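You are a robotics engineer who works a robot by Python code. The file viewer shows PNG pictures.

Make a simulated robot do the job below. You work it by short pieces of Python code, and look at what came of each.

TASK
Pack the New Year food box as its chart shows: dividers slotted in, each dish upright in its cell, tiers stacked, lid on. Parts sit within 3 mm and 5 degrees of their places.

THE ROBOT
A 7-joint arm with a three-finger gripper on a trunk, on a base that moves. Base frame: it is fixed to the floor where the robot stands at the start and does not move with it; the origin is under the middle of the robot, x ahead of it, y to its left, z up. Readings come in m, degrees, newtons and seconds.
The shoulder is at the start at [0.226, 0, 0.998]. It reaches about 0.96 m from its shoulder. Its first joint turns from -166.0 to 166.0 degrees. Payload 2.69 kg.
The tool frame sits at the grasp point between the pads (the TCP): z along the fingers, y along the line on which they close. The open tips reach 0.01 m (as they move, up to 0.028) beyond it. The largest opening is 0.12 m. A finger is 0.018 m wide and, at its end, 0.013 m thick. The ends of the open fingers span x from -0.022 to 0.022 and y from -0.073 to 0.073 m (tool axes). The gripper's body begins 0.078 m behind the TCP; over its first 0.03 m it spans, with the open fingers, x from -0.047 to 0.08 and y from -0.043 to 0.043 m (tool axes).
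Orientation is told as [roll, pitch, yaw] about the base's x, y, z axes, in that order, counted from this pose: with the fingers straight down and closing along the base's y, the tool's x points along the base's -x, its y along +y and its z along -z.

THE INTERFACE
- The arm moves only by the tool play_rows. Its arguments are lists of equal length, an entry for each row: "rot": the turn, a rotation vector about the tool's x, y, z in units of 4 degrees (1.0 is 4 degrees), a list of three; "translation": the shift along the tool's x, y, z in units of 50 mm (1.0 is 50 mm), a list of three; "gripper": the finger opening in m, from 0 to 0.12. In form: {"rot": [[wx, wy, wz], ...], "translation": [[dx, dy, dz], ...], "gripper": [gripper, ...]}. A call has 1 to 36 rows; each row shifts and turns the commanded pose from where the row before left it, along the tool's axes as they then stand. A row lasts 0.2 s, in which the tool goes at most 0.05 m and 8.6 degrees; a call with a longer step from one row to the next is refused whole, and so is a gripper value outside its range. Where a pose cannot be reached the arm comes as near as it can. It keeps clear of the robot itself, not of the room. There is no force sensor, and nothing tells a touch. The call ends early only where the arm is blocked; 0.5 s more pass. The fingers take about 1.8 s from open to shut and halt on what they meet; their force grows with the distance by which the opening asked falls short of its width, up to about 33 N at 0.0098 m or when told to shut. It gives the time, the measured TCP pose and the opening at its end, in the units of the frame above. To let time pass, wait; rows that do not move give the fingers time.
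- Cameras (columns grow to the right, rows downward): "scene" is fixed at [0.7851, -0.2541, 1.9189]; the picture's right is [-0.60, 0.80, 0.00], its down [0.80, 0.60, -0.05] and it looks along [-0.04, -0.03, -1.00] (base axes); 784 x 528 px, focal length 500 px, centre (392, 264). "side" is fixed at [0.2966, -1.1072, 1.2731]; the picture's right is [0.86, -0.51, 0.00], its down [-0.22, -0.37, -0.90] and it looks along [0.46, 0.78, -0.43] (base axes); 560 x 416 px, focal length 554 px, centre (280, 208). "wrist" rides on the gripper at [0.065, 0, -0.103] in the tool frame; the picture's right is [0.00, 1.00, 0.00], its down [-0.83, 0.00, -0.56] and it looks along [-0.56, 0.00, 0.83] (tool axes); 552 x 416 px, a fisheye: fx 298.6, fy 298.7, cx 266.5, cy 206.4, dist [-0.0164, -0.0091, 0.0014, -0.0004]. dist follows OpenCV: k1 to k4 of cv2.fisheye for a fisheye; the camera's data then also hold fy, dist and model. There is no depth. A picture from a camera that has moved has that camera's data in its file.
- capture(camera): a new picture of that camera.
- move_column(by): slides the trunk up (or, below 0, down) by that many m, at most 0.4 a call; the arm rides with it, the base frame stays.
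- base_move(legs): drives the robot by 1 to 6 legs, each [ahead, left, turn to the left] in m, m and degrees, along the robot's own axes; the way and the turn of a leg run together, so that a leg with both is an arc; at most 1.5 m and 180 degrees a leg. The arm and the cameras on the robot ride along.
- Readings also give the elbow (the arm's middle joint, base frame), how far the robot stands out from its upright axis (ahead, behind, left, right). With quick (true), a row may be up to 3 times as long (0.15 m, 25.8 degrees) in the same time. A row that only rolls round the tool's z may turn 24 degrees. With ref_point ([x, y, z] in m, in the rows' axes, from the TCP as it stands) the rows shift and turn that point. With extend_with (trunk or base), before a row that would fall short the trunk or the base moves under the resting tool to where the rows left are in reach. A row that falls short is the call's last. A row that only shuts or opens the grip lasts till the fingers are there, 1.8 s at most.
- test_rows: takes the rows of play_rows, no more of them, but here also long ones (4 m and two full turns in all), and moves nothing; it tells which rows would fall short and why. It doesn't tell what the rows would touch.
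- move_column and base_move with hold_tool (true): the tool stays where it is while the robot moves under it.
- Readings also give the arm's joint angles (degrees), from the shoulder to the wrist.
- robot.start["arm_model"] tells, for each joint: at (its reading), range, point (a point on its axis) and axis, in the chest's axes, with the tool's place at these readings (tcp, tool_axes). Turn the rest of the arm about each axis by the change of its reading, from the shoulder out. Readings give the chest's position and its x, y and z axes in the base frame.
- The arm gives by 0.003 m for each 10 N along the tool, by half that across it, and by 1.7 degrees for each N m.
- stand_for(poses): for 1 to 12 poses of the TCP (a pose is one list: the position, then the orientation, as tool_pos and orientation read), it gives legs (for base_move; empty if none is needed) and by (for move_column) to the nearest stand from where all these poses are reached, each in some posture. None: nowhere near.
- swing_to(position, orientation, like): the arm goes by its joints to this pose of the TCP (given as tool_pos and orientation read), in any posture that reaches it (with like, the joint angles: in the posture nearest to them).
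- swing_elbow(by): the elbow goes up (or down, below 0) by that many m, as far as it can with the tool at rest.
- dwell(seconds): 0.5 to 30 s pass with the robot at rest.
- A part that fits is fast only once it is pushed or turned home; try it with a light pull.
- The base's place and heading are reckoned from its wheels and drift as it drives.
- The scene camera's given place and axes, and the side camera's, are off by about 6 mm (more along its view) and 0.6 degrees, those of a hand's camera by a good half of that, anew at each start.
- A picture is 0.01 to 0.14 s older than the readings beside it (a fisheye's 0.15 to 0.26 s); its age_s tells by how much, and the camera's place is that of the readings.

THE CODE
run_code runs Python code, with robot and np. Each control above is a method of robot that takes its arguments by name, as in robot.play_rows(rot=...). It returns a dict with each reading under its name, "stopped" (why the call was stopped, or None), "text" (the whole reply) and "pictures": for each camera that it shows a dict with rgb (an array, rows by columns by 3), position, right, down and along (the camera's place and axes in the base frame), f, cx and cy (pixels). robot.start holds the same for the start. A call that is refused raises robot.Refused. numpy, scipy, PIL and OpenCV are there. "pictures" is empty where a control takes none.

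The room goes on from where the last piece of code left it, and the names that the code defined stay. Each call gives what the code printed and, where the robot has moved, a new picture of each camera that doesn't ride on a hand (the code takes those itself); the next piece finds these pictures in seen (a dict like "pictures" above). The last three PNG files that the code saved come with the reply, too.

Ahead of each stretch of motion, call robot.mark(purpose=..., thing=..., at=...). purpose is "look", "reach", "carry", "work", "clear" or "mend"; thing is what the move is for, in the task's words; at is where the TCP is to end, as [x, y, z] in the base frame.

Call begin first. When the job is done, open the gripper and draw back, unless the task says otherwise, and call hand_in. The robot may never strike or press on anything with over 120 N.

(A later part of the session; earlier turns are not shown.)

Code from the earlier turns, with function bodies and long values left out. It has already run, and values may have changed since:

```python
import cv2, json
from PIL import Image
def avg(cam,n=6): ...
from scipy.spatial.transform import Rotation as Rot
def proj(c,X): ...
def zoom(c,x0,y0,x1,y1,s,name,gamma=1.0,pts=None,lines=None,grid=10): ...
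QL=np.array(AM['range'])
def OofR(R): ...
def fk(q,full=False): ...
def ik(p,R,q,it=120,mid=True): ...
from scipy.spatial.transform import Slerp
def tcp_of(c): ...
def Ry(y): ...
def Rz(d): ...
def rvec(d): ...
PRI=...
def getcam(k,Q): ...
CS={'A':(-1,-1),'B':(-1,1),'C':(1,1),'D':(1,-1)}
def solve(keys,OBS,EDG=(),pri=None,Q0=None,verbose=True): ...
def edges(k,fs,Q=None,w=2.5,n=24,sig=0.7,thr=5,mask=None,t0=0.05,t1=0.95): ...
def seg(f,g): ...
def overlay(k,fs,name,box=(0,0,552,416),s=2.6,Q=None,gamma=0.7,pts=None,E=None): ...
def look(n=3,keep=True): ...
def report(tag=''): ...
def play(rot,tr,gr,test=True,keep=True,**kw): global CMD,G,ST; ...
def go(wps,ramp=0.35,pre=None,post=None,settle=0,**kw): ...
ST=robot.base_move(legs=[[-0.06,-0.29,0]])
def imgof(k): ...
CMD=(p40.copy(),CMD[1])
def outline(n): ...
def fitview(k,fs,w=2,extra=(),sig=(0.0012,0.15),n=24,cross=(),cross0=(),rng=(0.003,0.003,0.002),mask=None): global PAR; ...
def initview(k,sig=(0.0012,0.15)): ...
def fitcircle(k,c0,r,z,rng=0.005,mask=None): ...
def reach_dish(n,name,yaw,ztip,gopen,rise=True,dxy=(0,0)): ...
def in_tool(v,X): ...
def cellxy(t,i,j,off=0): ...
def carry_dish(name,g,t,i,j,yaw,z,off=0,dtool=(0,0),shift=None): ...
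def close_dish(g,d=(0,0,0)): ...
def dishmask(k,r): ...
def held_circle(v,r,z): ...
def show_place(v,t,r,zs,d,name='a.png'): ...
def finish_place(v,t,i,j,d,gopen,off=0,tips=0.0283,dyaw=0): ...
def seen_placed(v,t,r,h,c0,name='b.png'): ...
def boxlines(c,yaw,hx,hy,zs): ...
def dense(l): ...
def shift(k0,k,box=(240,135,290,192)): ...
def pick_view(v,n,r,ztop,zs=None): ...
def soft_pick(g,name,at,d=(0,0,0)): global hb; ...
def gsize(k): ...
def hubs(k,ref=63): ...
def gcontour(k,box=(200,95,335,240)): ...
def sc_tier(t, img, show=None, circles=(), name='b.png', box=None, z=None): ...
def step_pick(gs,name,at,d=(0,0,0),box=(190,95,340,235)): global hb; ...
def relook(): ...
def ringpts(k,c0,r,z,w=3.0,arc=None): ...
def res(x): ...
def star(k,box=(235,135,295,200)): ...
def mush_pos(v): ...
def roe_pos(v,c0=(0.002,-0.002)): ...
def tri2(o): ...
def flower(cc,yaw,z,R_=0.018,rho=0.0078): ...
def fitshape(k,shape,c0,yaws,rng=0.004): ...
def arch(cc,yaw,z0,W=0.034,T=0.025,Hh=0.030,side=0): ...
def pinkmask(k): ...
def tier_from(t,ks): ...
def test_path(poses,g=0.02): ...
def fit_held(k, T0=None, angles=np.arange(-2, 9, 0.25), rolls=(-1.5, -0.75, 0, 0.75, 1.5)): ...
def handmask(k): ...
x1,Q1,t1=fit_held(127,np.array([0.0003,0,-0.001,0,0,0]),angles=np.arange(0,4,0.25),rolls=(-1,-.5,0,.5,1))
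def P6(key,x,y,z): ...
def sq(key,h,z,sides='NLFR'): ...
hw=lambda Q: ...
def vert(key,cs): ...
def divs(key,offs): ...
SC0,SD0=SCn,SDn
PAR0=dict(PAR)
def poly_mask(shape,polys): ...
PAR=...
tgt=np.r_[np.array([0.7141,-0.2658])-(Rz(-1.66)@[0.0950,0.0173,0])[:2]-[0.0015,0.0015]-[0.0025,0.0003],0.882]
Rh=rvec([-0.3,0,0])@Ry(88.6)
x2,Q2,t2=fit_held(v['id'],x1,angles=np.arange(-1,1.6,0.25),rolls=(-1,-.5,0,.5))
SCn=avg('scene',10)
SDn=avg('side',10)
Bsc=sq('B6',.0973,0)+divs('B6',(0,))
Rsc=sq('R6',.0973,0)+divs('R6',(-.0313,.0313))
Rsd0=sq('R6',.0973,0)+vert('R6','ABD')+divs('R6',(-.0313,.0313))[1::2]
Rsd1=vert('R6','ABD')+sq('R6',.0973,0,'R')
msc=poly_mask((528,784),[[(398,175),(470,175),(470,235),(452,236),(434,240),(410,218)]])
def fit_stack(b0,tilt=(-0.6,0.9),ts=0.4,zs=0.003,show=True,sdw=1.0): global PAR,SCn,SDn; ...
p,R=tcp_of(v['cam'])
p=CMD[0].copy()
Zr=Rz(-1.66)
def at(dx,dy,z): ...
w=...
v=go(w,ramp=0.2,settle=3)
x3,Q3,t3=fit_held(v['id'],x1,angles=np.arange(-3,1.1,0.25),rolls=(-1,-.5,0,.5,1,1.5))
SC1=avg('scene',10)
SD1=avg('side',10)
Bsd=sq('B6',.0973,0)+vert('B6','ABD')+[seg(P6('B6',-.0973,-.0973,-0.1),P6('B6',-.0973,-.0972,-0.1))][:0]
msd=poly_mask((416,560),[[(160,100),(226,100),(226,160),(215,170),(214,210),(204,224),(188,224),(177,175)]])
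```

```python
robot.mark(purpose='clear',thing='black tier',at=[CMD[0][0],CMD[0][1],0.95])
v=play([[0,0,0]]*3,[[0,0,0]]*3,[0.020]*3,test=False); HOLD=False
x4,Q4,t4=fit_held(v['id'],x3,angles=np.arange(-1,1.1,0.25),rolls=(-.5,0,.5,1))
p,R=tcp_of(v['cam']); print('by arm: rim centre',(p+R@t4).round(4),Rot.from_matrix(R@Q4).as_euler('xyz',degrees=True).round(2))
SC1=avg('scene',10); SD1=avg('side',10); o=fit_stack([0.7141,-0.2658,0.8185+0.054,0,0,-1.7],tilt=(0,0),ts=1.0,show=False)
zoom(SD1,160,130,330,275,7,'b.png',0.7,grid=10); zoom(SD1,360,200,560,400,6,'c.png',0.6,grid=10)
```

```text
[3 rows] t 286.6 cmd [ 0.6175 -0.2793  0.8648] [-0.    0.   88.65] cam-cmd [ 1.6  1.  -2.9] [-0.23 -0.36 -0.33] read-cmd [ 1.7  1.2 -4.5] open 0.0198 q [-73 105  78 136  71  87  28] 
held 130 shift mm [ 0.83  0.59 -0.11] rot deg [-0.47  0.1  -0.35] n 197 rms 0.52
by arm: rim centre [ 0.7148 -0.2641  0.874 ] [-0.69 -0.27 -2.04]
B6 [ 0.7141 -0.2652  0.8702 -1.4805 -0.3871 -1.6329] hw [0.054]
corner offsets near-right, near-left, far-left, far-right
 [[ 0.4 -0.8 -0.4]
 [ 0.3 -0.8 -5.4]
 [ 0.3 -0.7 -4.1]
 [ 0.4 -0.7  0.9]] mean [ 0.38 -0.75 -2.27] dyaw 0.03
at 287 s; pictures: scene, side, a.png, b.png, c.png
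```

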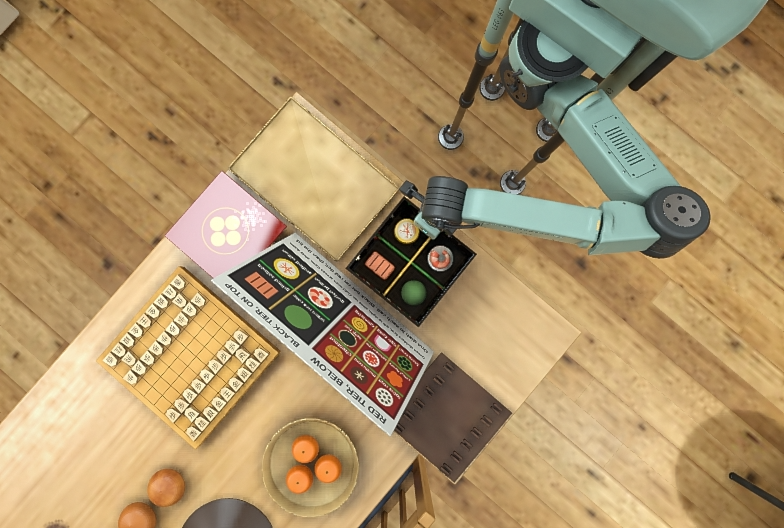

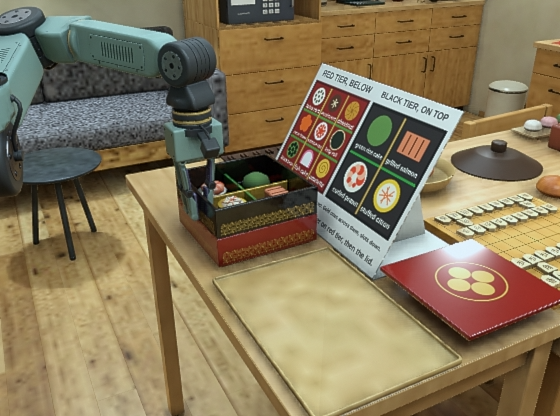

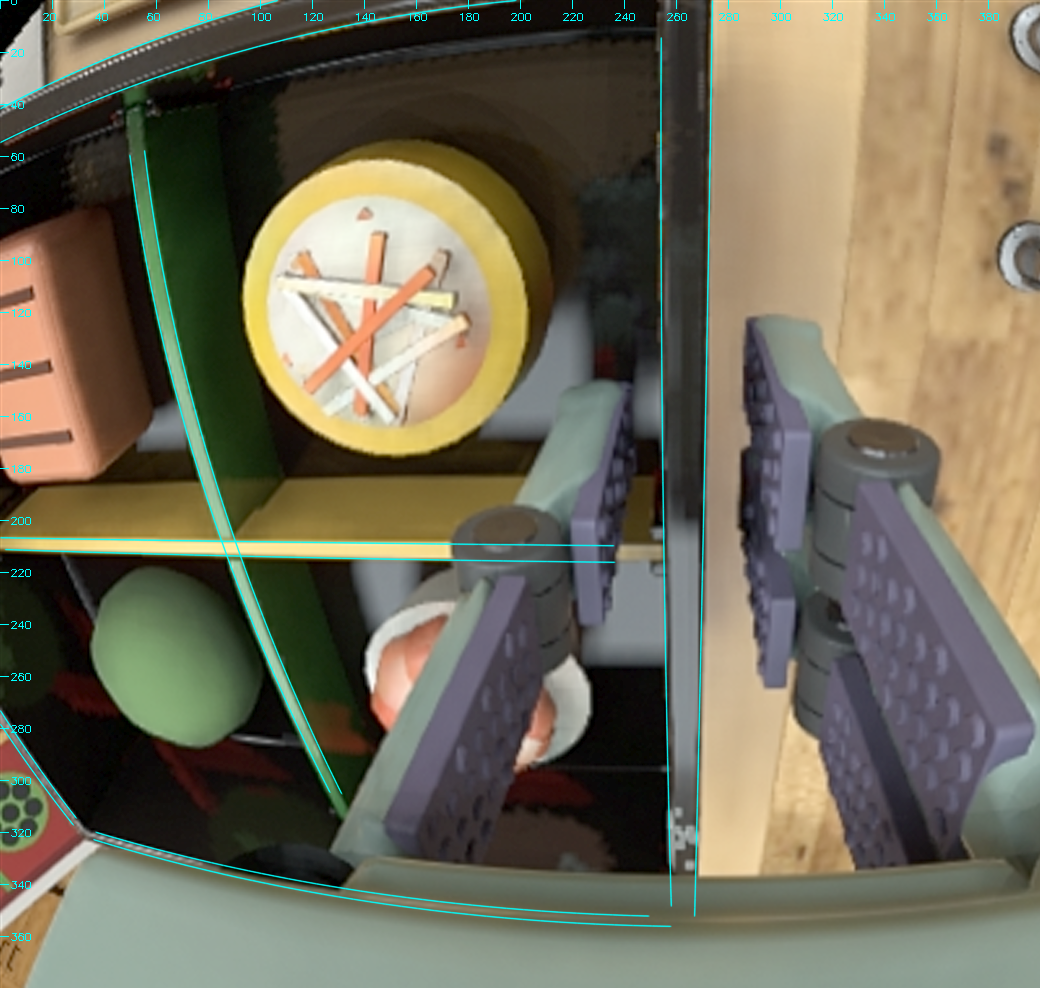

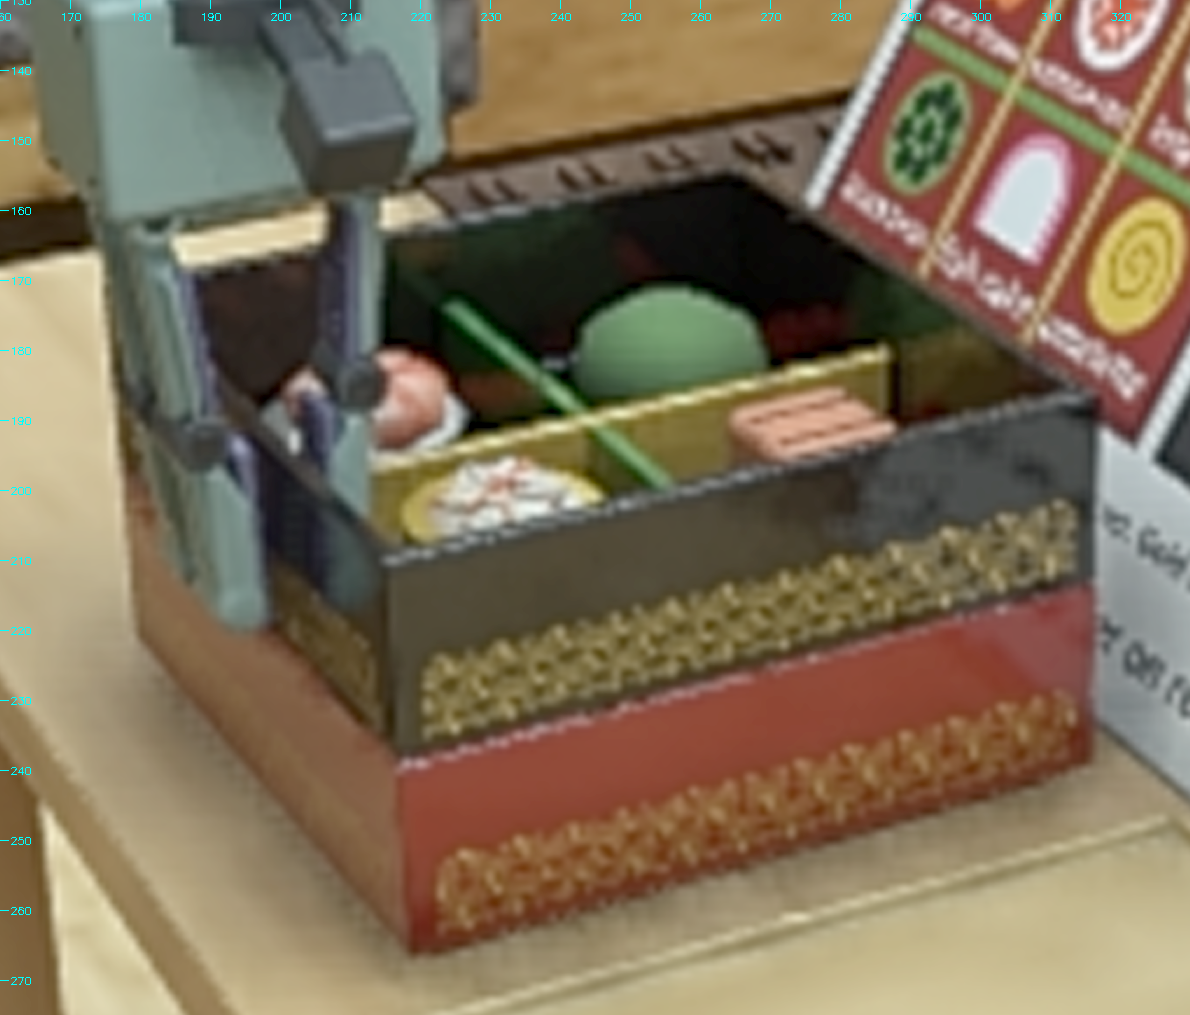

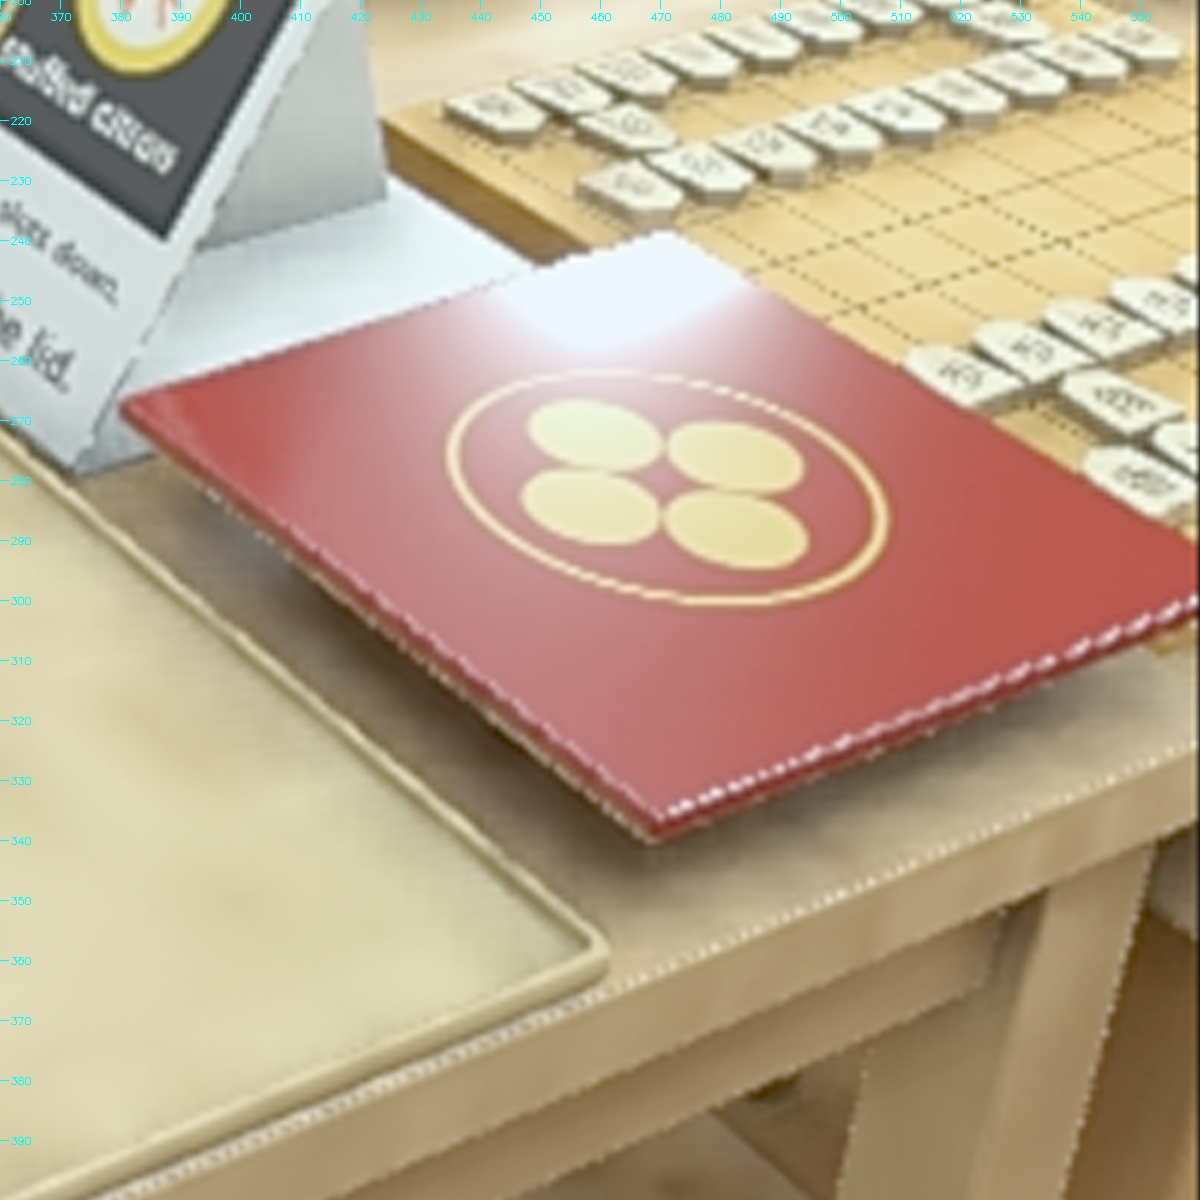

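```python
def RH(yaw,up=1):  # fingers level, pointing to +y turned by yaw; double finger on top (up=1)
    z=np.array([0,1.,0]); y=np.array([0,0,up*1.]); return Rz(yaw)@np.c_[np.cross(y,z),y,z]
print(OofR(RH(-3.2)),OofR(RH(-3.2,-1)))
LP=[('pre',[0.897,-0.81,0.79],-3.2),('grasp',[0.90,-0.746,0.79],-3.2),('lift',[0.895,-0.746,0.86],-3.2),('mid',[0.73,-0.70,0.91],-2),('over',[0.711,-0.40,0.91],-1.7),('place',[0.711,-0.39,0.877],-1.7)]
def armpts(q,Rb,ch):
    p,R,ps,ax=fk(q,True); return ps@Rb.T+ch
res_=[]
for bx in (0.07,0.14,0.20):
  for by in (-0.6,-0.7,-0.8,-0.9,-1.0,-1.1):
    for up in (1,-1):
      for nm,qs in (('left',[-50,90,80,100,60,90,0]),('up',[0,45,0,90,0,60,0]),('right',[50,90,-80,100,-60,60,0])):
        ch=np.array([bx+0.128,by,1.0015]); q=np.array(qs,float); ms=[];es=[];Q=[];el=[]
        for n,p,yw in LP:
            q,e,m,eb=ik(np.array(p)-ch,RH(yw,up),q,it=50); ms.append(m);es.append(e);Q.append(q);el.append(eb+ch)
            if e>0.002: break
        if max(es)<0.002: res_.append((min(ms),bx,by,up,nm,Q[1].round(0),Q[-1].round(0),el[1].round(2),el[-1].round(2)))
for r in sorted(res_,key=lambda r:(-r[2],-r[0])): print(round(r[0]),*r[1:])
```

```text
.  140.  -76.   16.   47.] [ 0.53 -0.97  0.78] [ 0.6  -0.97  0.82]
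4 0.2 -0.7 1 up [  65.   34.  -49.   85.  -61.   99. -163.] [  80.   22. -104.  140.  -96.   57. -128.] [ 0.55 -0.89  0.72] [ 0.48 -0.82  0.66]
4 0.2 -0.7 1 right [  65.   34.  -50.   85.  -61.   99. -163.] [  80.   22. -104.  140.  -96.   57. -128.] [ 0.55 -0.89  0.72] [ 0.48 -0.82  0.66]
1 0.14 -0.7 1 up [  50.   39.  -37.   71.  -64.  101. -167.] [  61.   24.  -83.  130.  -90.   57. -132.] [ 0.54 -0.88  0.74] [ 0.47 -0.81  0.67]
1 0.14 -0.7 1 right [  50.   39.  -37.   71.  -64.  101. -167.] [  61.   24.  -83.  130.  -90.   57. -132.] [ 0.54 -0.88  0.74] [ 0.47 -0.81  0.67]
32 0.07 -0.8 -1 right [ 50.  63. -82.  63. -26.  75.  -6.] [ 36.  66. -93. 112. -48.  14.  26.] [ 0.53 -1.03  0.84] [ 0.58 -0.97  0.85]
22 0.07 -0.8 -1 up [ 45.  51. -58.  63. -49.  83.   5.] [ 35.  49. -82. 112. -79.  29.  46.] [ 0.53 -0.98  0.79] [ 0.54 -0.93  0.77]
20 0.14 -0.8 -1 right [ 64.  59. -87.  82. -31.  69.  -1.] [  38.   73. -102.  124.  -55.    0.   34.] [ 0.54 -1.06  0.82] [ 0.66 -0.98  0.89]
20 0.14 -0.8 -1 up [ 58.  42. -62.  82. -55.  81.  12.] [ 41.  43. -87. 124. -98.  31.  61.] [ 0.53 -1.    0.74] [ 0.58 -0.93  0.74]
11 0.2 -0.8 -1 right [ 75.  56. -92.  95. -35.  67.   2.] [  36.   80. -109.  133.  -49.  -13.   30.] [ 0.54 -1.08  0.8 ] [ 0.73 -0.98  0.93]
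11 0.2 -0.8 -1 up [ 70.  35. -69.  95. -58.  82.  17.] [  47.   29.  -91.  133. -112.   40.   66.] [ 0.53 -1.    0.72] [ 0.57 -0.9   0.69]
11 0.2 -0.8 1 up [  57.   25.  -47.   95.  -69.   93. -158.] [  45.   15.  -84.  133. -113.   54. -122.] [ 0.54 -0.93  0.69] [ 0.52 -0.84  0.65]
10 0.2 -0.8 1 right [  61.   27.  -52.   95.  -67.   90. -159.] [  46.   16.  -85.  133. -113.   53. -121.] [ 0.54 -0.95  0.69] [ 0.52 -0.85  0.66]
8 0.14 -0.8 1 up [  43.   32.  -35.   82.  -70.   93. -162.] [  36.   26.  -74.  124. -103.   47. -124.] [ 0.54 -0.93  0.71] [ 0.52 -0.87  0.68]
7 0.14 -0.8 1 right [  45.   32.  -38.   82.  -69.   92. -162.] [  36.   26.  -74.  124. -103.   47. -124.] [ 0.54 -0.94  0.71] [ 0.52 -0.87  0.68]
0 0.07 -0.8 1 up [  29.   41.  -22.   63.  -74.   96. -168.] [  25.   30.  -59.  112.  -94.   50. -132.] [ 0.53 -0.92  0.75] [ 0.49 -0.85  0.7 ]
0 0.07 -0.8 1 right [  29.   41.  -22.   63.  -74.   96. -169.] [  25.   30.  -59.  112.  -94.   50. -132.] [ 0.53 -0.92  0.75] [ 0.49 -0.85  0.7 ]
30 0.07 -0.9 -1 right [ 45.  59. -80.  70. -32.  64.  -2.] [ 19.  68. -91. 102. -54.   7.  32.] [ 0.54 -1.09  0.82] [ 0.62 -0.98  0.87]
30 0.07 -0.9 -1 up [ 35.  43. -48.  70. -61.  76.  11.] [ 15.  45. -69. 102. -94.  30.  53.] [ 0.53 -1.03  0.76] [ 0.56 -0.93  0.75]
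17 0.14 -0.9 -1 right [ 57.  55. -86.  88. -37.  58.   3.] [  19.   78. -102.  114.  -50.  -10.   35.] [ 0.56 -1.13  0.79] [ 0.71 -0.98  0.92]
17 0.14 -0.9 -1 up [ 45.  32. -51.  88. -68.  77.  18.] [  16.   36.  -70.  114. -112.   34.   66.] [ 0.54 -1.03  0.71] [ 0.59 -0.93  0.72]
13 0.14 -0.9 1 up [  31.   26.  -30.   88.  -78.   86. -159.] [  11.   30.  -63.  114. -113.   39. -118.] [ 0.54 -0.98  0.69] [ 0.57 -0.91  0.7 ]
10 0.14 -0.9 1 right [  37.   29.  -40.   88.  -74.   82. -160.] [  13.   32.  -66.  114. -113.   37. -116.] [ 0.54 -1.    0.7 ] [ 0.57 -0.92  0.71]
7 0.2 -0.9 -1 right [ 68.  52. -92. 101. -42.  55.   7.] [  18.   81. -105.  122.  -37.  -20.   22.] [ 0.57 -1.15  0.78] [ 0.78 -0.98  0.93]
6 0.2 -0.9 -1 up [ 53.  22. -54. 101. -74.  81.  24.] [  14.   25.  -69.  122. -125.   40.   70.] [ 0.54 -1.01  0.68] [ 0.6  -0.91  0.68]
6 0.2 -0.9 1 up [  36.   17.  -30.  101.  -81.   89. -154.] [  13.   24.  -68.  122. -125.   41. -111.] [ 0.55 -0.96  0.67] [ 0.59 -0.91  0.68]
6 0.2 -0.9 1 right [  55.   23.  -56.  101.  -73.   80. -156.] [  15.   26.  -70.  122. -125.   40. -109.] [ 0.54 -1.01  0.68] [ 0.6  -0.91  0.68]
5 0.07 -0.9 1 up [  20.   37.  -20.   70.  -79.   87. -165.] [   5.   34.  -51.  102. -101.   42. -129.] [ 0.53 -0.97  0.73] [ 0.52 -0.89  0.72]
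4 0.07 -0.9 1 right [  21.   37.  -22.   70.  -77.   87. -166.] [   5.   34.  -52.  102. -101.   42. -129.] [ 0.53 -0.97  0.73] [ 0.52 -0.89  0.72]
30 0.07 -1.0 -1 right [ 35.  57. -77.  71. -35.  55.  -0.] [  3.  69. -86.  88. -55.   5.  34.] [ 0.57 -1.15  0.81] [ 0.64 -0.98  0.87]
30 0.07 -1.0 -1 up [ 23.  41. -42.  71. -68.  69.  13.] [ -5.  48. -59.  88. -97.  26.  53.] [ 0.54 -1.08  0.74] [ 0.57 -0.95  0.77]
18 0.14 -1.0 -1 up [ 30.  29. -44.  90. -77.  70.  21.] [  -5.   40.  -60.  100. -119.   29.   70.] [ 0.55 -1.08  0.7 ] [ 0.61 -0.95  0.74]
18 0.14 -1.0 -1 right [ 47.  52. -84.  90. -42.  48.   6.] [  3.  79. -99. 100. -46. -12.  34.] [ 0.59 -1.19  0.78] [ 0.72 -0.98  0.93]
14 0.14 -1.0 1 up [  16.   25.  -24.   90.  -85.   78. -157.] [ -10.   36.  -52.  100. -119.   33. -115.] [ 0.54 -1.03  0.69] [ 0.59 -0.93  0.72]
12 0.14 -1.0 1 right [  29.   28.  -42.   90.  -78.   71. -159.] [  -6.   40.  -59.  100. -119.   29. -111.] [ 0.55 -1.07  0.7 ] [ 0.61 -0.95  0.74]
7 0.07 -1.0 1 up [   9.   36.  -18.   71.  -82.   79. -164.] [ -12.   41.  -46.   88. -103.   34. -130.] [ 0.53 -1.03  0.73] [ 0.54 -0.92  0.75]
7 0.2 -1.0 -1 up [ 34.  18. -44. 103. -84.  74.  26.] [ -11.   31.  -54.  108. -132.   35.   76.] [ 0.55 -1.06  0.67] [ 0.62 -0.93  0.7 ]
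7 0.2 -1.0 -1 right [ 57.  50. -91. 103. -48.  44.  10.] [   1.   80. -101.  108.  -33.  -21.   21.] [ 0.61 -1.21  0.77] [ 0.78 -0.97  0.93]
7 0.2 -1.0 1 up [  14.   15.  -20.  103.  -89.   81. -153.] [ -15.   29.  -48.  108. -132.   37. -108.] [ 0.55 -1.02  0.66] [ 0.61 -0.92  0.7 ]
7 0.2 -1.0 1 right [  45.   23.  -60.  103.  -78.   68. -155.] [ -10.   32.  -56.  108. -133.   34. -103.] [ 0.56 -1.09  0.68] [ 0.63 -0.94  0.71]
6 0.07 -1.0 1 right [  12.   36.  -22.   71.  -80.   77. -165.] [ -11.   42.  -48.   88. -103.   33. -129.] [ 0.53 -1.04  0.73] [ 0.55 -0.93  0.75]
36 0.07 -1.1 -1 right [ 23.  56. -74.  68. -37.  47.   0.] [-16.  66. -74.  68. -56.  10.  28.] [ 0.59 -1.19  0.81] [ 0.61 -0.97  0.86]
36 0.07 -1.1 -1 up [ 11.  42. -40.  68. -70.  61.  13.] [-23.  55. -51.  68. -89.  22.  42.] [ 0.56 -1.13  0.75] [ 0.57 -0.95  0.81]
23 0.14 -1.1 -1 up [ 16.  30. -42.  86. -80.  61.  22.] [ -22.   49.  -54.   81. -116.   21.   69.] [ 0.57 -1.14  0.7 ] [ 0.62 -0.97  0.78]
23 0.14 -1.1 -1 right [ 34.  52. -81.  86. -44.  39.   7.] [-13.  76. -93.  81. -50.  -8.  37.] [ 0.63 -1.23  0.78] [ 0.7  -0.98  0.92]
15 0.14 -1.1 1 up [   3.   26.  -22.   87.  -88.   68. -157.] [ -26.   46.  -48.   81. -117.   24. -116.] [ 0.56 -1.1   0.69] [ 0.61 -0.96  0.77]
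13 0.2 -1.1 -1 up [ 19.  20. -42.  99. -89.  63.  27.] [ -30.   40.  -44.   89. -134.   28.   75.] [ 0.58 -1.13  0.67] [ 0.63 -0.95  0.74]
13 0.2 -1.1 -1 right [ 42.  49. -89.  99. -51.  33.  13.] [-14.  79. -97.  89. -33. -18.  23.] [ 0.65 -1.26  0.77] [ 0.76 -0.98  0.93]
13 0.2 -1.1 1 up [   1.   17.  -19.  100.  -94.   70. -153.] [ -33.   38.  -39.   89. -133.   29. -108.] [ 0.57 -1.09  0.67] [ 0.62 -0.95  0.74]
13 0.2 -1.1 1 right [  32.   27.  -61.  100.  -81.   55. -153.] [ -28.   41.  -46.   89. -134.   27. -102.] [ 0.59 -1.17  0.69] [ 0.64 -0.96  0.75]
13 0.14 -1.1 1 right [  17.   31.  -42.   87.  -80.   60. -158.] [ -22.   50.  -56.   81. -116.   20. -111.] [ 0.57 -1.14  0.7 ] [ 0.63 -0.97  0.79]
7 0.07 -1.1 1 up [  -2.   38.  -16.   68.  -85.   70. -165.] [ -28.   51.  -40.   68.  -96.   28. -138.] [ 0.54 -1.08  0.74] [ 0.55 -0.94  0.79]
7 0.07 -1.1 1 right [   1.   38.  -21.   68.  -82.   68. -165.] [ -27.   51.  -42.   68.  -95.   27. -138.] [ 0.55 -1.09  0.74] [ 0.55 -0.94  0.8 ]
3 0.07 -1.1 1 left [-36.  94. 135.  68. 144. 104. 140.] [-73. 104. 136.  68. 158.  71. 144.] [ 0.6  -0.91  1.  ] [ 0.43 -0.77  1.06]
3 0.07 -1.1 -1 left [-37.  94. 134.  68. 145. 104. -39.] [-73. 103. 135.  68. 159.  71. -36.] [ 0.6 -0.9  1. ] [ 0.43 -0.77  1.06]
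1 0.14 -1.1 1 left [-43. 100. 137.  87. 141. 110. 131.] [-82. 108. 137.  81. 162.  73. 138.] [ 0.65 -0.87  1.04] [ 0.44 -0.76  1.09]
0 0.14 -1.1 -1 left [-43. 100. 137.  86. 141. 110. -49.] [-82. 108. 136.  81. 162.  73. -41.] [ 0.65 -0.87  1.04] [ 0.44 -0.76  1.09]
at 287 s; pictures: none, as the robot has not moved
```

```python
xs=np.arange(0.9,-0.7,-0.005); ys=np.arange(0.0,-1.6,-0.005); Gd=np.array(np.meshgrid(xs,ys,[0.0],indexing='ij')).reshape(3,-1).T; ims=[]
for k in ('sc',88,94,81,119,75):
    c=getcam(k,PAR); pp=proj(c,Gd).reshape(len(xs),len(ys),2).astype(np.float32); im=cv2.remap(imgof(k),pp[...,0],pp[...,1],1)
    cv2.circle(im,(int(0.8/0.005),int((0.9-0.07)/0.005)),int(0.31/0.005),(0,255,255),1); cv2.putText(im,str(k),(5,15),0,0.5,(0,255,255),1); ims.append(im)
Image.fromarray(cv2.resize(np.vstack([np.hstack(ims[:3]),np.hstack(ims[3:])]),None,fx=1.5,fy=1.5)).save('a.png')
def qpath(qa,qb,ch,n=11):
    for s in np.linspace(0,1,n):
        q=qa+(qb-qa)*s; p,R,ps,ax=fk(q,True); print(round(s,1),q.round(0),'elbow',(ps[3]+ch).round(2),'wrist',(ps[5]+ch).round(2),'tcp',(p+ch).round(2),'z',R[:,2].round(2))
chn=np.array(ST['chest position']); qa,e,m,_=ik(np.array([0.6175,-0.2793,0.96])-chn,Ry(88.6),ST['joint angles'],mid=False); print(qa,e,m)
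ch=np.array([0.195,-0.80,1.0015]); qb,e,m,_=ik(np.array([0.897,-0.83,0.80])-ch,RH(-3.2,-1),[50,63,-82,63,-26,75,-6],mid=False); print(qb,e,m)
qpath(qa,qb,ch)
```

```text
[-73.8104969  111.34316423  64.76043249 128.55265857  57.72382494  94.80366494  30.43986379] 9.319607679129553e-17 12.65683576681269
[ 51.53497706  65.94798208 -80.46735486  52.72198456 -24.28360877  86.08931619  -7.27054102] 6.950296333240089e-16 28.91068381071456
0.0 [-74. 111.  65. 129.  58.  95.  30.] elbow [ 0.42 -0.49  1.15] wrist [ 0.62 -0.79  1.2 ] tcp [ 0.62 -0.79  0.96] z [-0.  0. -1.]
0.1 [-61. 107.  50. 121.  50.  94.  27.] elbow [ 0.48 -0.52  1.13] wrist [ 0.6  -0.82  1.28] tcp [ 0.61 -0.89  1.06] z [ 0.04 -0.31 -0.95]
0.2 [-49. 102.  36. 113.  41.  93.  23.] elbow [ 0.54 -0.55  1.11] wrist [ 0.58 -0.81  1.36] tcp [ 0.56 -0.95  1.17] z [-0.09 -0.6  -0.79]
0.3 [-36.  98.  21. 106.  33.  92.  19.] elbow [ 0.59 -0.6   1.08] wrist [ 0.58 -0.77  1.4 ] tcp [ 0.49 -0.95  1.27] z [-0.34 -0.76 -0.55]
0.4 [-24.  93.   7.  98.  25.  91.  15.] elbow [ 0.62 -0.66  1.06] wrist [ 0.61 -0.71  1.41] tcp [ 0.46 -0.88  1.36] z [-0.65 -0.72 -0.25]
0.5 [-11.  89.  -8.  91.  17.  90.  12.] elbow [ 0.65 -0.73  1.03] wrist [ 0.68 -0.67  1.38] tcp [ 0.47 -0.78  1.39] z [-0.88 -0.47  0.04]
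0.6 [  1.  84. -22.  83.   9.  90.   8.] elbow [ 0.66 -0.8   1.  ] wrist [ 0.77 -0.66  1.31] tcp [ 0.55 -0.68  1.38] z [-0.96 -0.07  0.27]
0.7 [ 14.  80. -37.  75.   0.  89.   4.] elbow [ 0.65 -0.87  0.96] wrist [ 0.86 -0.71  1.21] tcp [ 0.67 -0.62  1.3 ] z [-0.84  0.37  0.39]
0.8 [ 26.  75. -51.  68.  -8.  88.   0.] elbow [ 0.62 -0.93  0.93] wrist [ 0.93 -0.8   1.08] tcp [ 0.79 -0.63  1.17] z [-0.57  0.73  0.38]
0.9 [ 39.  70. -66.  60. -16.  87.  -3.] elbow [ 0.58 -0.99  0.89] wrist [ 0.94 -0.93  0.94] tcp [ 0.88 -0.71  0.99] z [-0.23  0.94  0.23]
1.0 [ 52.  66. -80.  53. -24.  86.  -7.] elbow [ 0.53 -1.04  0.86] wrist [ 0.88 -1.07  0.8 ] tcp [ 0.9  -0.83  0.8 ] z [0.06 1.   0.  ]
at 287 s; pictures: a.png
```

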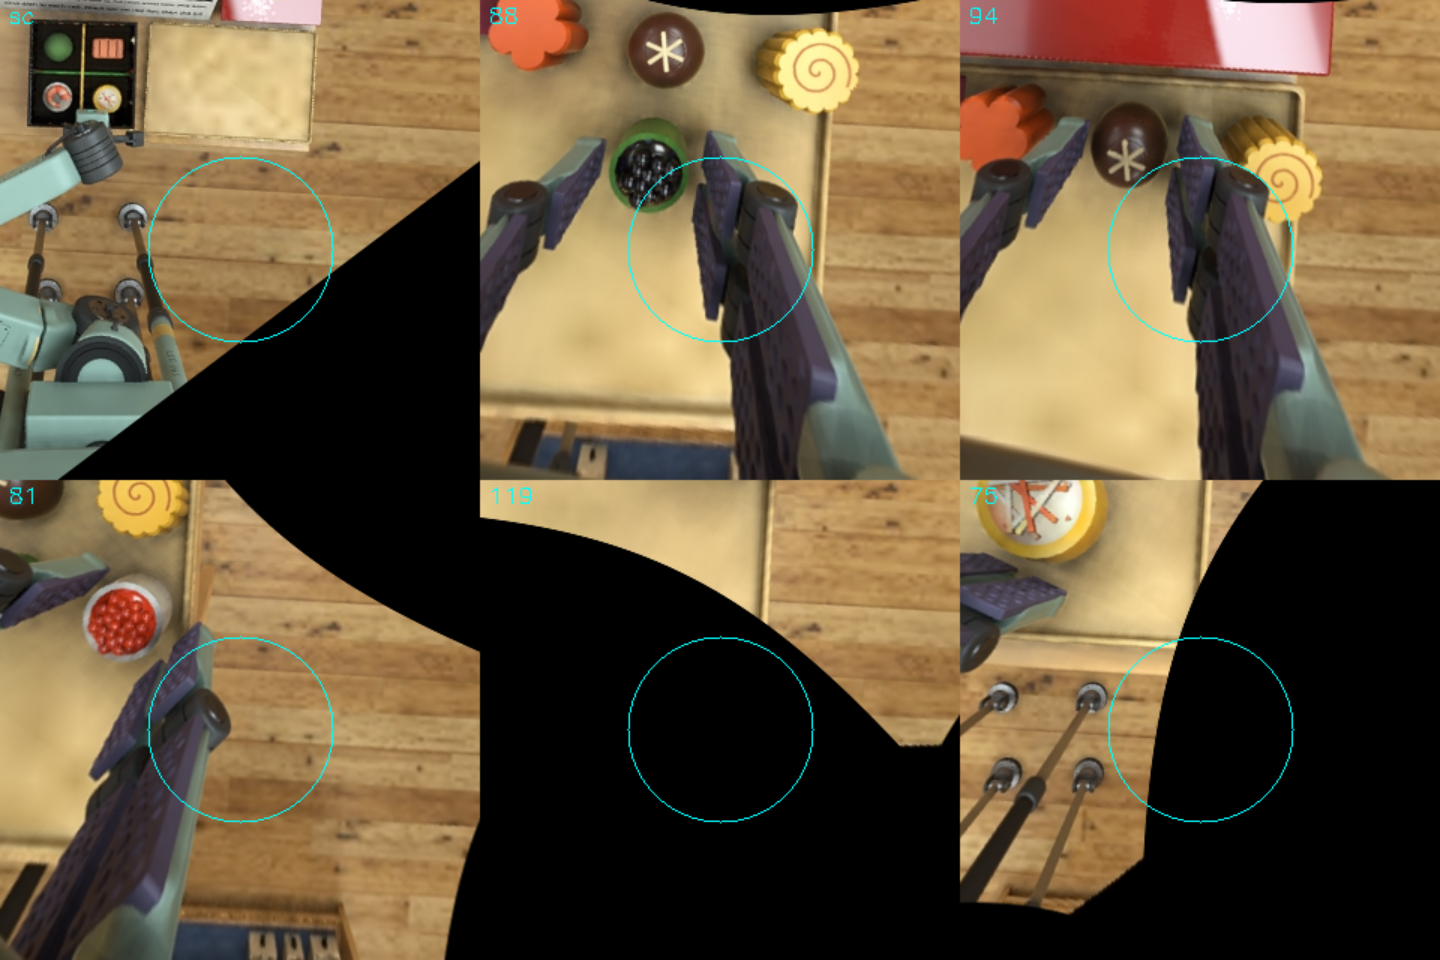

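```python
p=CMD[0]
v=go([dict(p=p+[0,0,0.045],v=0.10,r=0.003),dict(p=p+[0.0,0,0.10],v=0.2,g=0.026)])
kS=v['id']; SCs=avg('scene',10); SDs=avg('side',10)
robot.mark(purpose='reach',thing='lid',at=[0.897,-0.80,0.79])
b0=np.array(ST['robot x, y, heading']); ST=robot.base_move(legs=[[0,-0.53,0]]); print(ST['text'])
b1=np.array(ST['robot x, y, heading']); CMD=(CMD[0]+np.r_[b1[:2]-b0[:2],0],CMD[1])
zoom(SDs,160,130,330,275,7,'b.png',0.7,grid=10)
```

```text
[6 rows] t 288.6 cmd [ 0.6175 -0.2793  0.9648] [-0.    0.   88.65] cam-cmd [ 0.3  2.6 -2.7] [ 0.11 -0.28 -0.35] read-cmd [-1.5  2.1 -4.4] open 0.0255 q [-74 111  64 129  58  95  30] 
time: 293.2
tool_pos: [0.6149, -0.8039, 0.9618]
orientation: [-0.3, -0.2, 88.5]
opening: 0.0255
joint angles: [-73.5, 110.8, 64.4, 128.7, 58.2, 95.3, 30.4]
elbow: [0.417, -0.5055, 1.1441]
trunk travel left (down, up): [-0.579, 0.034]
robot x, y, heading: [0.0645, -0.8181, 0.3]
stands out: [0.597, 0.306, 0.379, 0.306]
chest position: [0.1929, -0.8152, 1.0014]
chest axes: [[1.0, 0.0058, 0.0], [-0.0058, 1.0, 0.0], [0.0, 0.0, 1.0]]
at 293 s; pictures: scene, side, b.png
```

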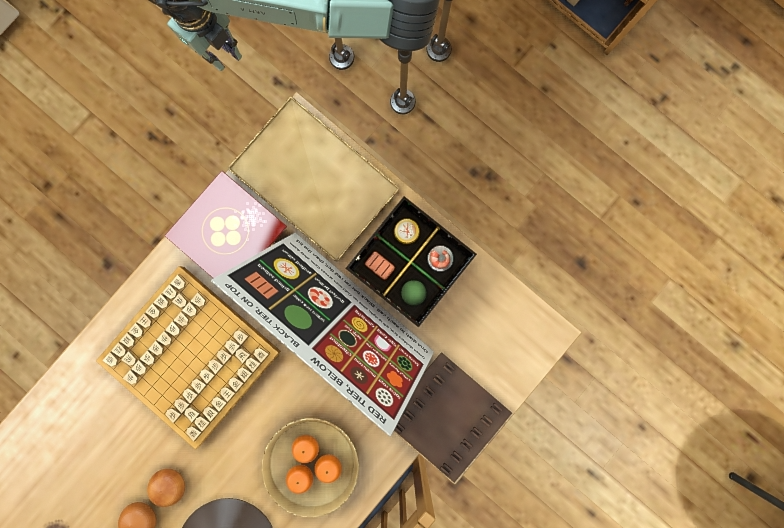

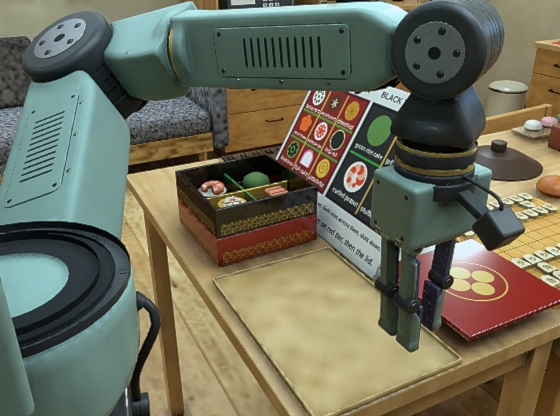

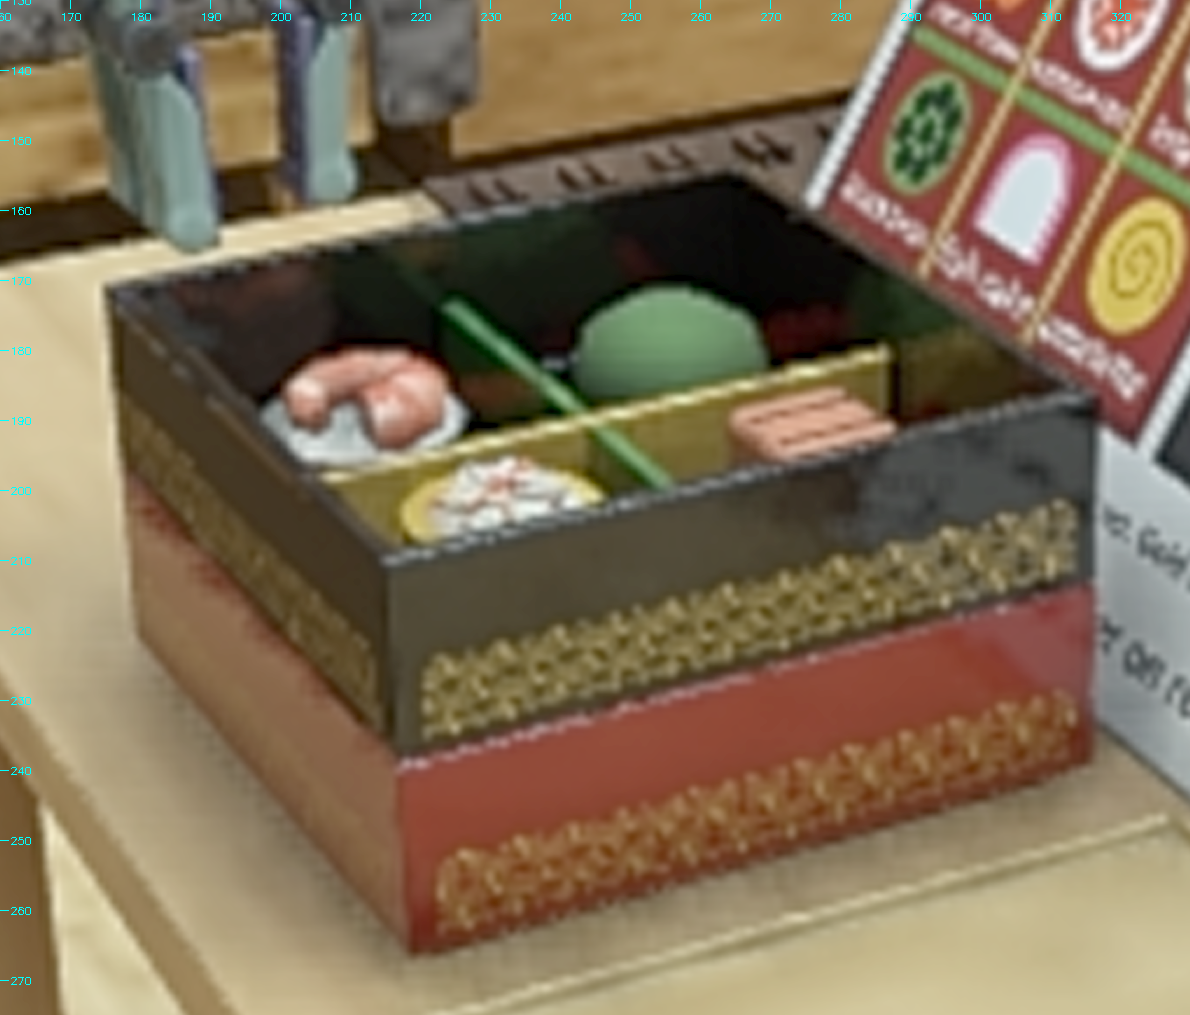

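```python
ch=np.array(ST['chest position']); Rb=np.array(ST['chest axes']).T; Rl=RH(-3.2,-1); ps=np.array([0.888,-0.87,0.91])
qb,e,m,eb=ik(Rb.T@(ps-ch),Rb.T@Rl,[51,72,-88,55,-24,86,-7],mid=False); print(qb.round(0),e,m,Rb@eb+ch,OofR(Rl))
robot.mark(purpose='reach',thing='lid',at=[0.897,-0.80,0.79])
try:
    ST=robot.swing_to(position=ps.tolist(),orientation=OofR(Rl).round(3).tolist(),like=qb.round(1).tolist()); print(ST['text']); CMD=(ps,Rl)
except robot.Refused as ex: print('refused',ex)
```

```text
[ 57.  76. -81.  61. -17.  84.   0.] 8.637607901183305e-16 30.99203206442914 [ 0.51361931 -1.08883106  0.91797517] [-90.    0.  176.8]
refused it found no way there; nothing moved
at 293 s; pictures: scene, side
```

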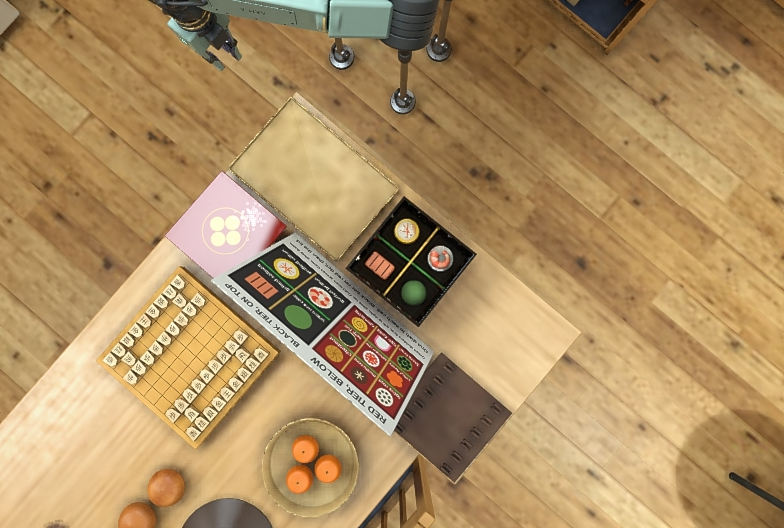

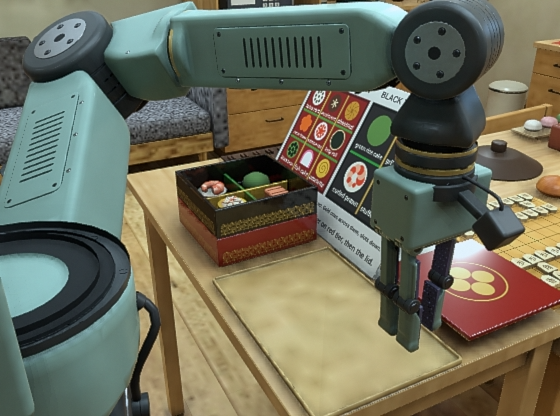

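```python
v=look(); CMD=(np.array([0.6152,-0.8062,0.9648]),Ry(88.95)); v['cmd']=CMD; report()
def sim(poses,q=None,verbose=True,gain=0.02):
    q=np.array(ST['joint angles'] if q is None else q,float); p0,R0_=CMD
    for p1,R1 in poses:
        p1=np.array(p1); sl=Slerp([0,1],Rot.from_matrix([R0_,R1]))
        for s in np.linspace(0,1,21)[1:]:
            P=Rb.T@(p0+(p1-p0)*s-ch); R=Rb.T@sl(s).as_matrix()
            for it in range(6):
                pp,RR,ps_,ax=fk(q,True); e=np.r_[P-pp,0.3*Rot.from_matrix(R@RR.T).as_rotvec()]; J=np.r_[np.cross(ax,pp-ps_).T,0.3*ax.T]; Ji=J.T@np.linalg.inv(J@J.T+1e-4*np.eye(6))
                g=(np.exp(-(q-QL[:,0])/8)-np.exp(-(QL[:,1]-q)/8)); q=np.clip(q+np.degrees(Ji@e+(np.eye(7)-Ji@J)@g*gain),QL[:,0],QL[:,1])
            if verbose and round(s*20)%10==0: print('  ',q.round(0),'err',round(np.linalg.norm(e)*1000,1),'elbow',(Rb@ps_[3]+ch).round(2),'wrist',(Rb@ps_[5]+ch).round(2))
        p0,R0_=p1,R1
    return q
Rf=Rz(-90)@RH(0,-1)
rest=[([0.897,-0.81,0.79],Rl),([0.90,-0.746,0.79],Rl),([0.895,-0.746,0.86],Rl),([0.73,-0.70,0.91],Rl),([0.711,-0.39,0.88],Rl)]
for nm,first in dict(direct=[([0.888,-0.87,0.91],Rl)],fwd=[([0.95,-0.95,1.0],Rf),([0.888,-0.87,0.91],Rl)],half=[([0.88,-0.92,1.0],Rz(20)@rvec([0,20,0])@Rf),([0.888,-0.87,0.91],Rl)]).items():
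    print(nm,test_path(first+rest,0.026)); sim(first+rest)
```

```text
t 293.2 cmd [ 0.6152 -0.8062  0.9648] [ 0.    0.   88.95] cam-cmd [ 1.   2.7 -3. ] [ 0.1  -0.22 -0.41] read-cmd [-0.3  2.3 -3. ] open 0.0255 q [-74 111  64 129  58  95  30] 
direct would fall short: row 1, 2, 3, 4, 5, 6 (row 1: joint 3, 6 at its end (1 is at the shoulder); short by 0.027 m and 11.0 degrees; another posture of the arm reaches the last pose; with extend_with the robot looks for a place from which the rows are in reach)
   [-37. 122.  93. 120.  95. 109. -22.] err 0.0 elbow [ 0.56 -0.66  1.19] wrist [ 0.67 -0.99  1.09]
   [ 13. 109. 147.  60.  99. 115. -42.] err 66.8 elbow [ 0.63 -0.91  1.09] wrist [ 0.87 -1.12  0.92]
   [  9. 103. 147.  60. 102. 115. -45.] err 46.5 elbow [ 0.64 -0.89  1.05] wrist [ 0.88 -1.09  0.86]
   [  6.  95. 147.  56. 107. 115. -47.] err 25.1 elbow [ 0.65 -0.87  1.  ] wrist [ 0.88 -1.05  0.79]
   [  2.  96. 147.  60. 109. 115. -48.] err 15.1 elbow [ 0.65 -0.85  1.01] wrist [ 0.89 -1.02  0.79]
   [ -1.  97. 147.  63. 111. 115. -49.] err 5.5 elbow [ 0.65 -0.82  1.02] wrist [ 0.89 -0.98  0.79]
   [ -2. 102. 147.  67. 109. 115. -49.] err 9.6 elbow [ 0.65 -0.82  1.05] wrist [ 0.88 -0.98  0.83]
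   [ -3. 107. 147.  71. 107. 115. -48.] err 12.5 elbow [ 0.65 -0.82  1.08] wrist [ 0.88 -0.98  0.86]
   [ -7. 119. 147.  95.  98. 115. -61.] err 19.3 elbow [ 0.62 -0.79  1.15] wrist [ 0.8  -0.96  0.89]
   [-14. 124. 144. 115.  93. 115. -71.] err 53.5 elbow [ 0.6  -0.76  1.18] wrist [ 0.71 -0.94  0.88]
   [-40. 124. 140. 118. 117. 115. -65.] err 7.1 elbow [ 0.55 -0.63  1.18] wrist [ 0.71 -0.78  0.89]
   [-59. 120. 139. 112. 139. 105. -55.] err 0.0 elbow [ 0.48 -0.55  1.16] wrist [ 0.7  -0.63  0.88]
fwd would fall short: row 1, 2, 3, 4, 5, 6, 7 (row 1: joint 2, 5 at its end (1 is at the shoulder); short by 0.016 m and 4.0 degrees; another posture of the arm reaches the last pose; with extend_with the robot looks for a place from which the rows are in reach)
   [-61. 111.  72. 131. 107.  77.  11.] err 0.0 elbow [ 0.48 -0.54  1.14] wrist [ 0.62 -0.88  1.15]
   [-37. 112. 105. 116. 164.  74. -23.] err 54.8 elbow [ 0.58 -0.64  1.12] wrist [ 0.71 -0.95  1.  ]
   [-13. 111. 117.  98. 146. 115. -31.] err 0.7 elbow [ 0.63 -0.77  1.11] wrist [ 0.75 -1.07  0.95]
   [ 12. 109. 147.  60.  99. 115. -42.] err 66.4 elbow [ 0.63 -0.91  1.09] wrist [ 0.87 -1.12  0.92]
   [  9. 103. 147.  60. 102. 115. -45.] err 46.5 elbow [ 0.64 -0.89  1.05] wrist [ 0.88 -1.09  0.86]
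   [  6.  95. 147.  56. 107. 115. -47.] err 25.1 elbow [ 0.65 -0.87  1.  ] wrist [ 0.88 -1.05  0.79]
   [  2.  96. 147.  60. 109. 115. -48.] err 15.1 elbow [ 0.65 -0.85  1.01] wrist [ 0.89 -1.02  0.79]
   [ -1.  97. 147.  63. 111. 115. -49.] err 5.5 elbow [ 0.65 -0.82  1.02] wrist [ 0.89 -0.98  0.79]
   [ -2. 102. 147.  67. 109. 115. -49.] err 9.6 elbow [ 0.65 -0.82  1.05] wrist [ 0.88 -0.98  0.83]
   [ -3. 107. 147.  71. 107. 115. -48.] err 12.5 elbow [ 0.65 -0.82  1.08] wrist [ 0.88 -0.98  0.86]
   [ -7. 119. 147.  95.  98. 115. -61.] err 19.3 elbow [ 0.62 -0.79  1.15] wrist [ 0.8  -0.96  0.89]
   [-14. 124. 144. 115.  93. 115. -71.] err 53.5 elbow [ 0.6  -0.76  1.18] wrist [ 0.71 -0.94  0.88]
   [-40. 124. 140. 118. 117. 115. -65.] err 7.1 elbow [ 0.55 -0.63  1.18] wrist [ 0.71 -0.78  0.89]
   [-59. 120. 139. 112. 139. 105. -55.] err 0.0 elbow [ 0.48 -0.55  1.16] wrist [ 0.7  -0.63  0.88]
half would fall short: row 2, 3, 4, 5, 6, 7 (row 2: joint 3, 6 at its end (1 is at the shoulder); short by 0.017 m and 12.0 degrees; another posture of the arm reaches the last pose; with extend_with the robot looks for a place from which the rows are in reach)
   [-59. 116.  70. 129.  93.  87.   6.] err 0.0 elbow [ 0.49 -0.56  1.17] wrist [ 0.62 -0.9   1.17]
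   [-35. 114.  91. 119. 138.  96. -15.] err 0.0 elbow [ 0.58 -0.65  1.15] wrist [ 0.67 -1.    1.08]
   [-11. 117. 117.  98. 125. 115. -35.] err 10.0 elbow [ 0.62 -0.78  1.15] wrist [ 0.75 -1.08  1.  ]
   [ 12. 109. 147.  60.  99. 115. -42.] err 66.5 elbow [ 0.63 -0.91  1.09] wrist [ 0.87 -1.12  0.92]
   [  9. 103. 147.  60. 102. 115. -45.] err 46.5 elbow [ 0.64 -0.89  1.05] wrist [ 0.88 -1.09  0.86]
   [  6.  95. 147.  56. 107. 115. -47.] err 25.1 elbow [ 0.65 -0.87  1.  ] wrist [ 0.88 -1.05  0.79]
   [  2.  96. 147.  60. 109. 115. -48.] err 15.1 elbow [ 0.65 -0.85  1.01] wrist [ 0.89 -1.02  0.79]
   [ -1.  97. 147.  63. 111. 115. -49.] err 5.5 elbow [ 0.65 -0.82  1.02] wrist [ 0.89 -0.98  0.79]
   [ -2. 102. 147.  67. 109. 115. -49.] err 9.6 elbow [ 0.65 -0.82  1.05] wrist [ 0.88 -0.98  0.83]
   [ -3. 107. 147.  71. 107. 115. -48.] err 12.5 elbow [ 0.65 -0.82  1.08] wrist [ 0.88 -0.98  0.86]
   [ -7. 119. 147.  95.  98. 115. -61.] err 19.3 elbow [ 0.62 -0.79  1.15] wrist [ 0.8  -0.96  0.89]
   [-14. 124. 144. 115.  93. 115. -71.] err 53.5 elbow [ 0.6  -0.76  1.18] wrist [ 0.71 -0.94  0.88]
   [-40. 124. 140. 118. 117. 115. -65.] err 7.1 elbow [ 0.55 -0.63  1.18] wrist [ 0.71 -0.78  0.89]
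   [-59. 120. 139. 112. 139. 105. -55.] err 0.0 elbow [ 0.48 -0.55  1.16] wrist [ 0.7  -0.63  0.88]
at 293 s; pictures: scene, side
```

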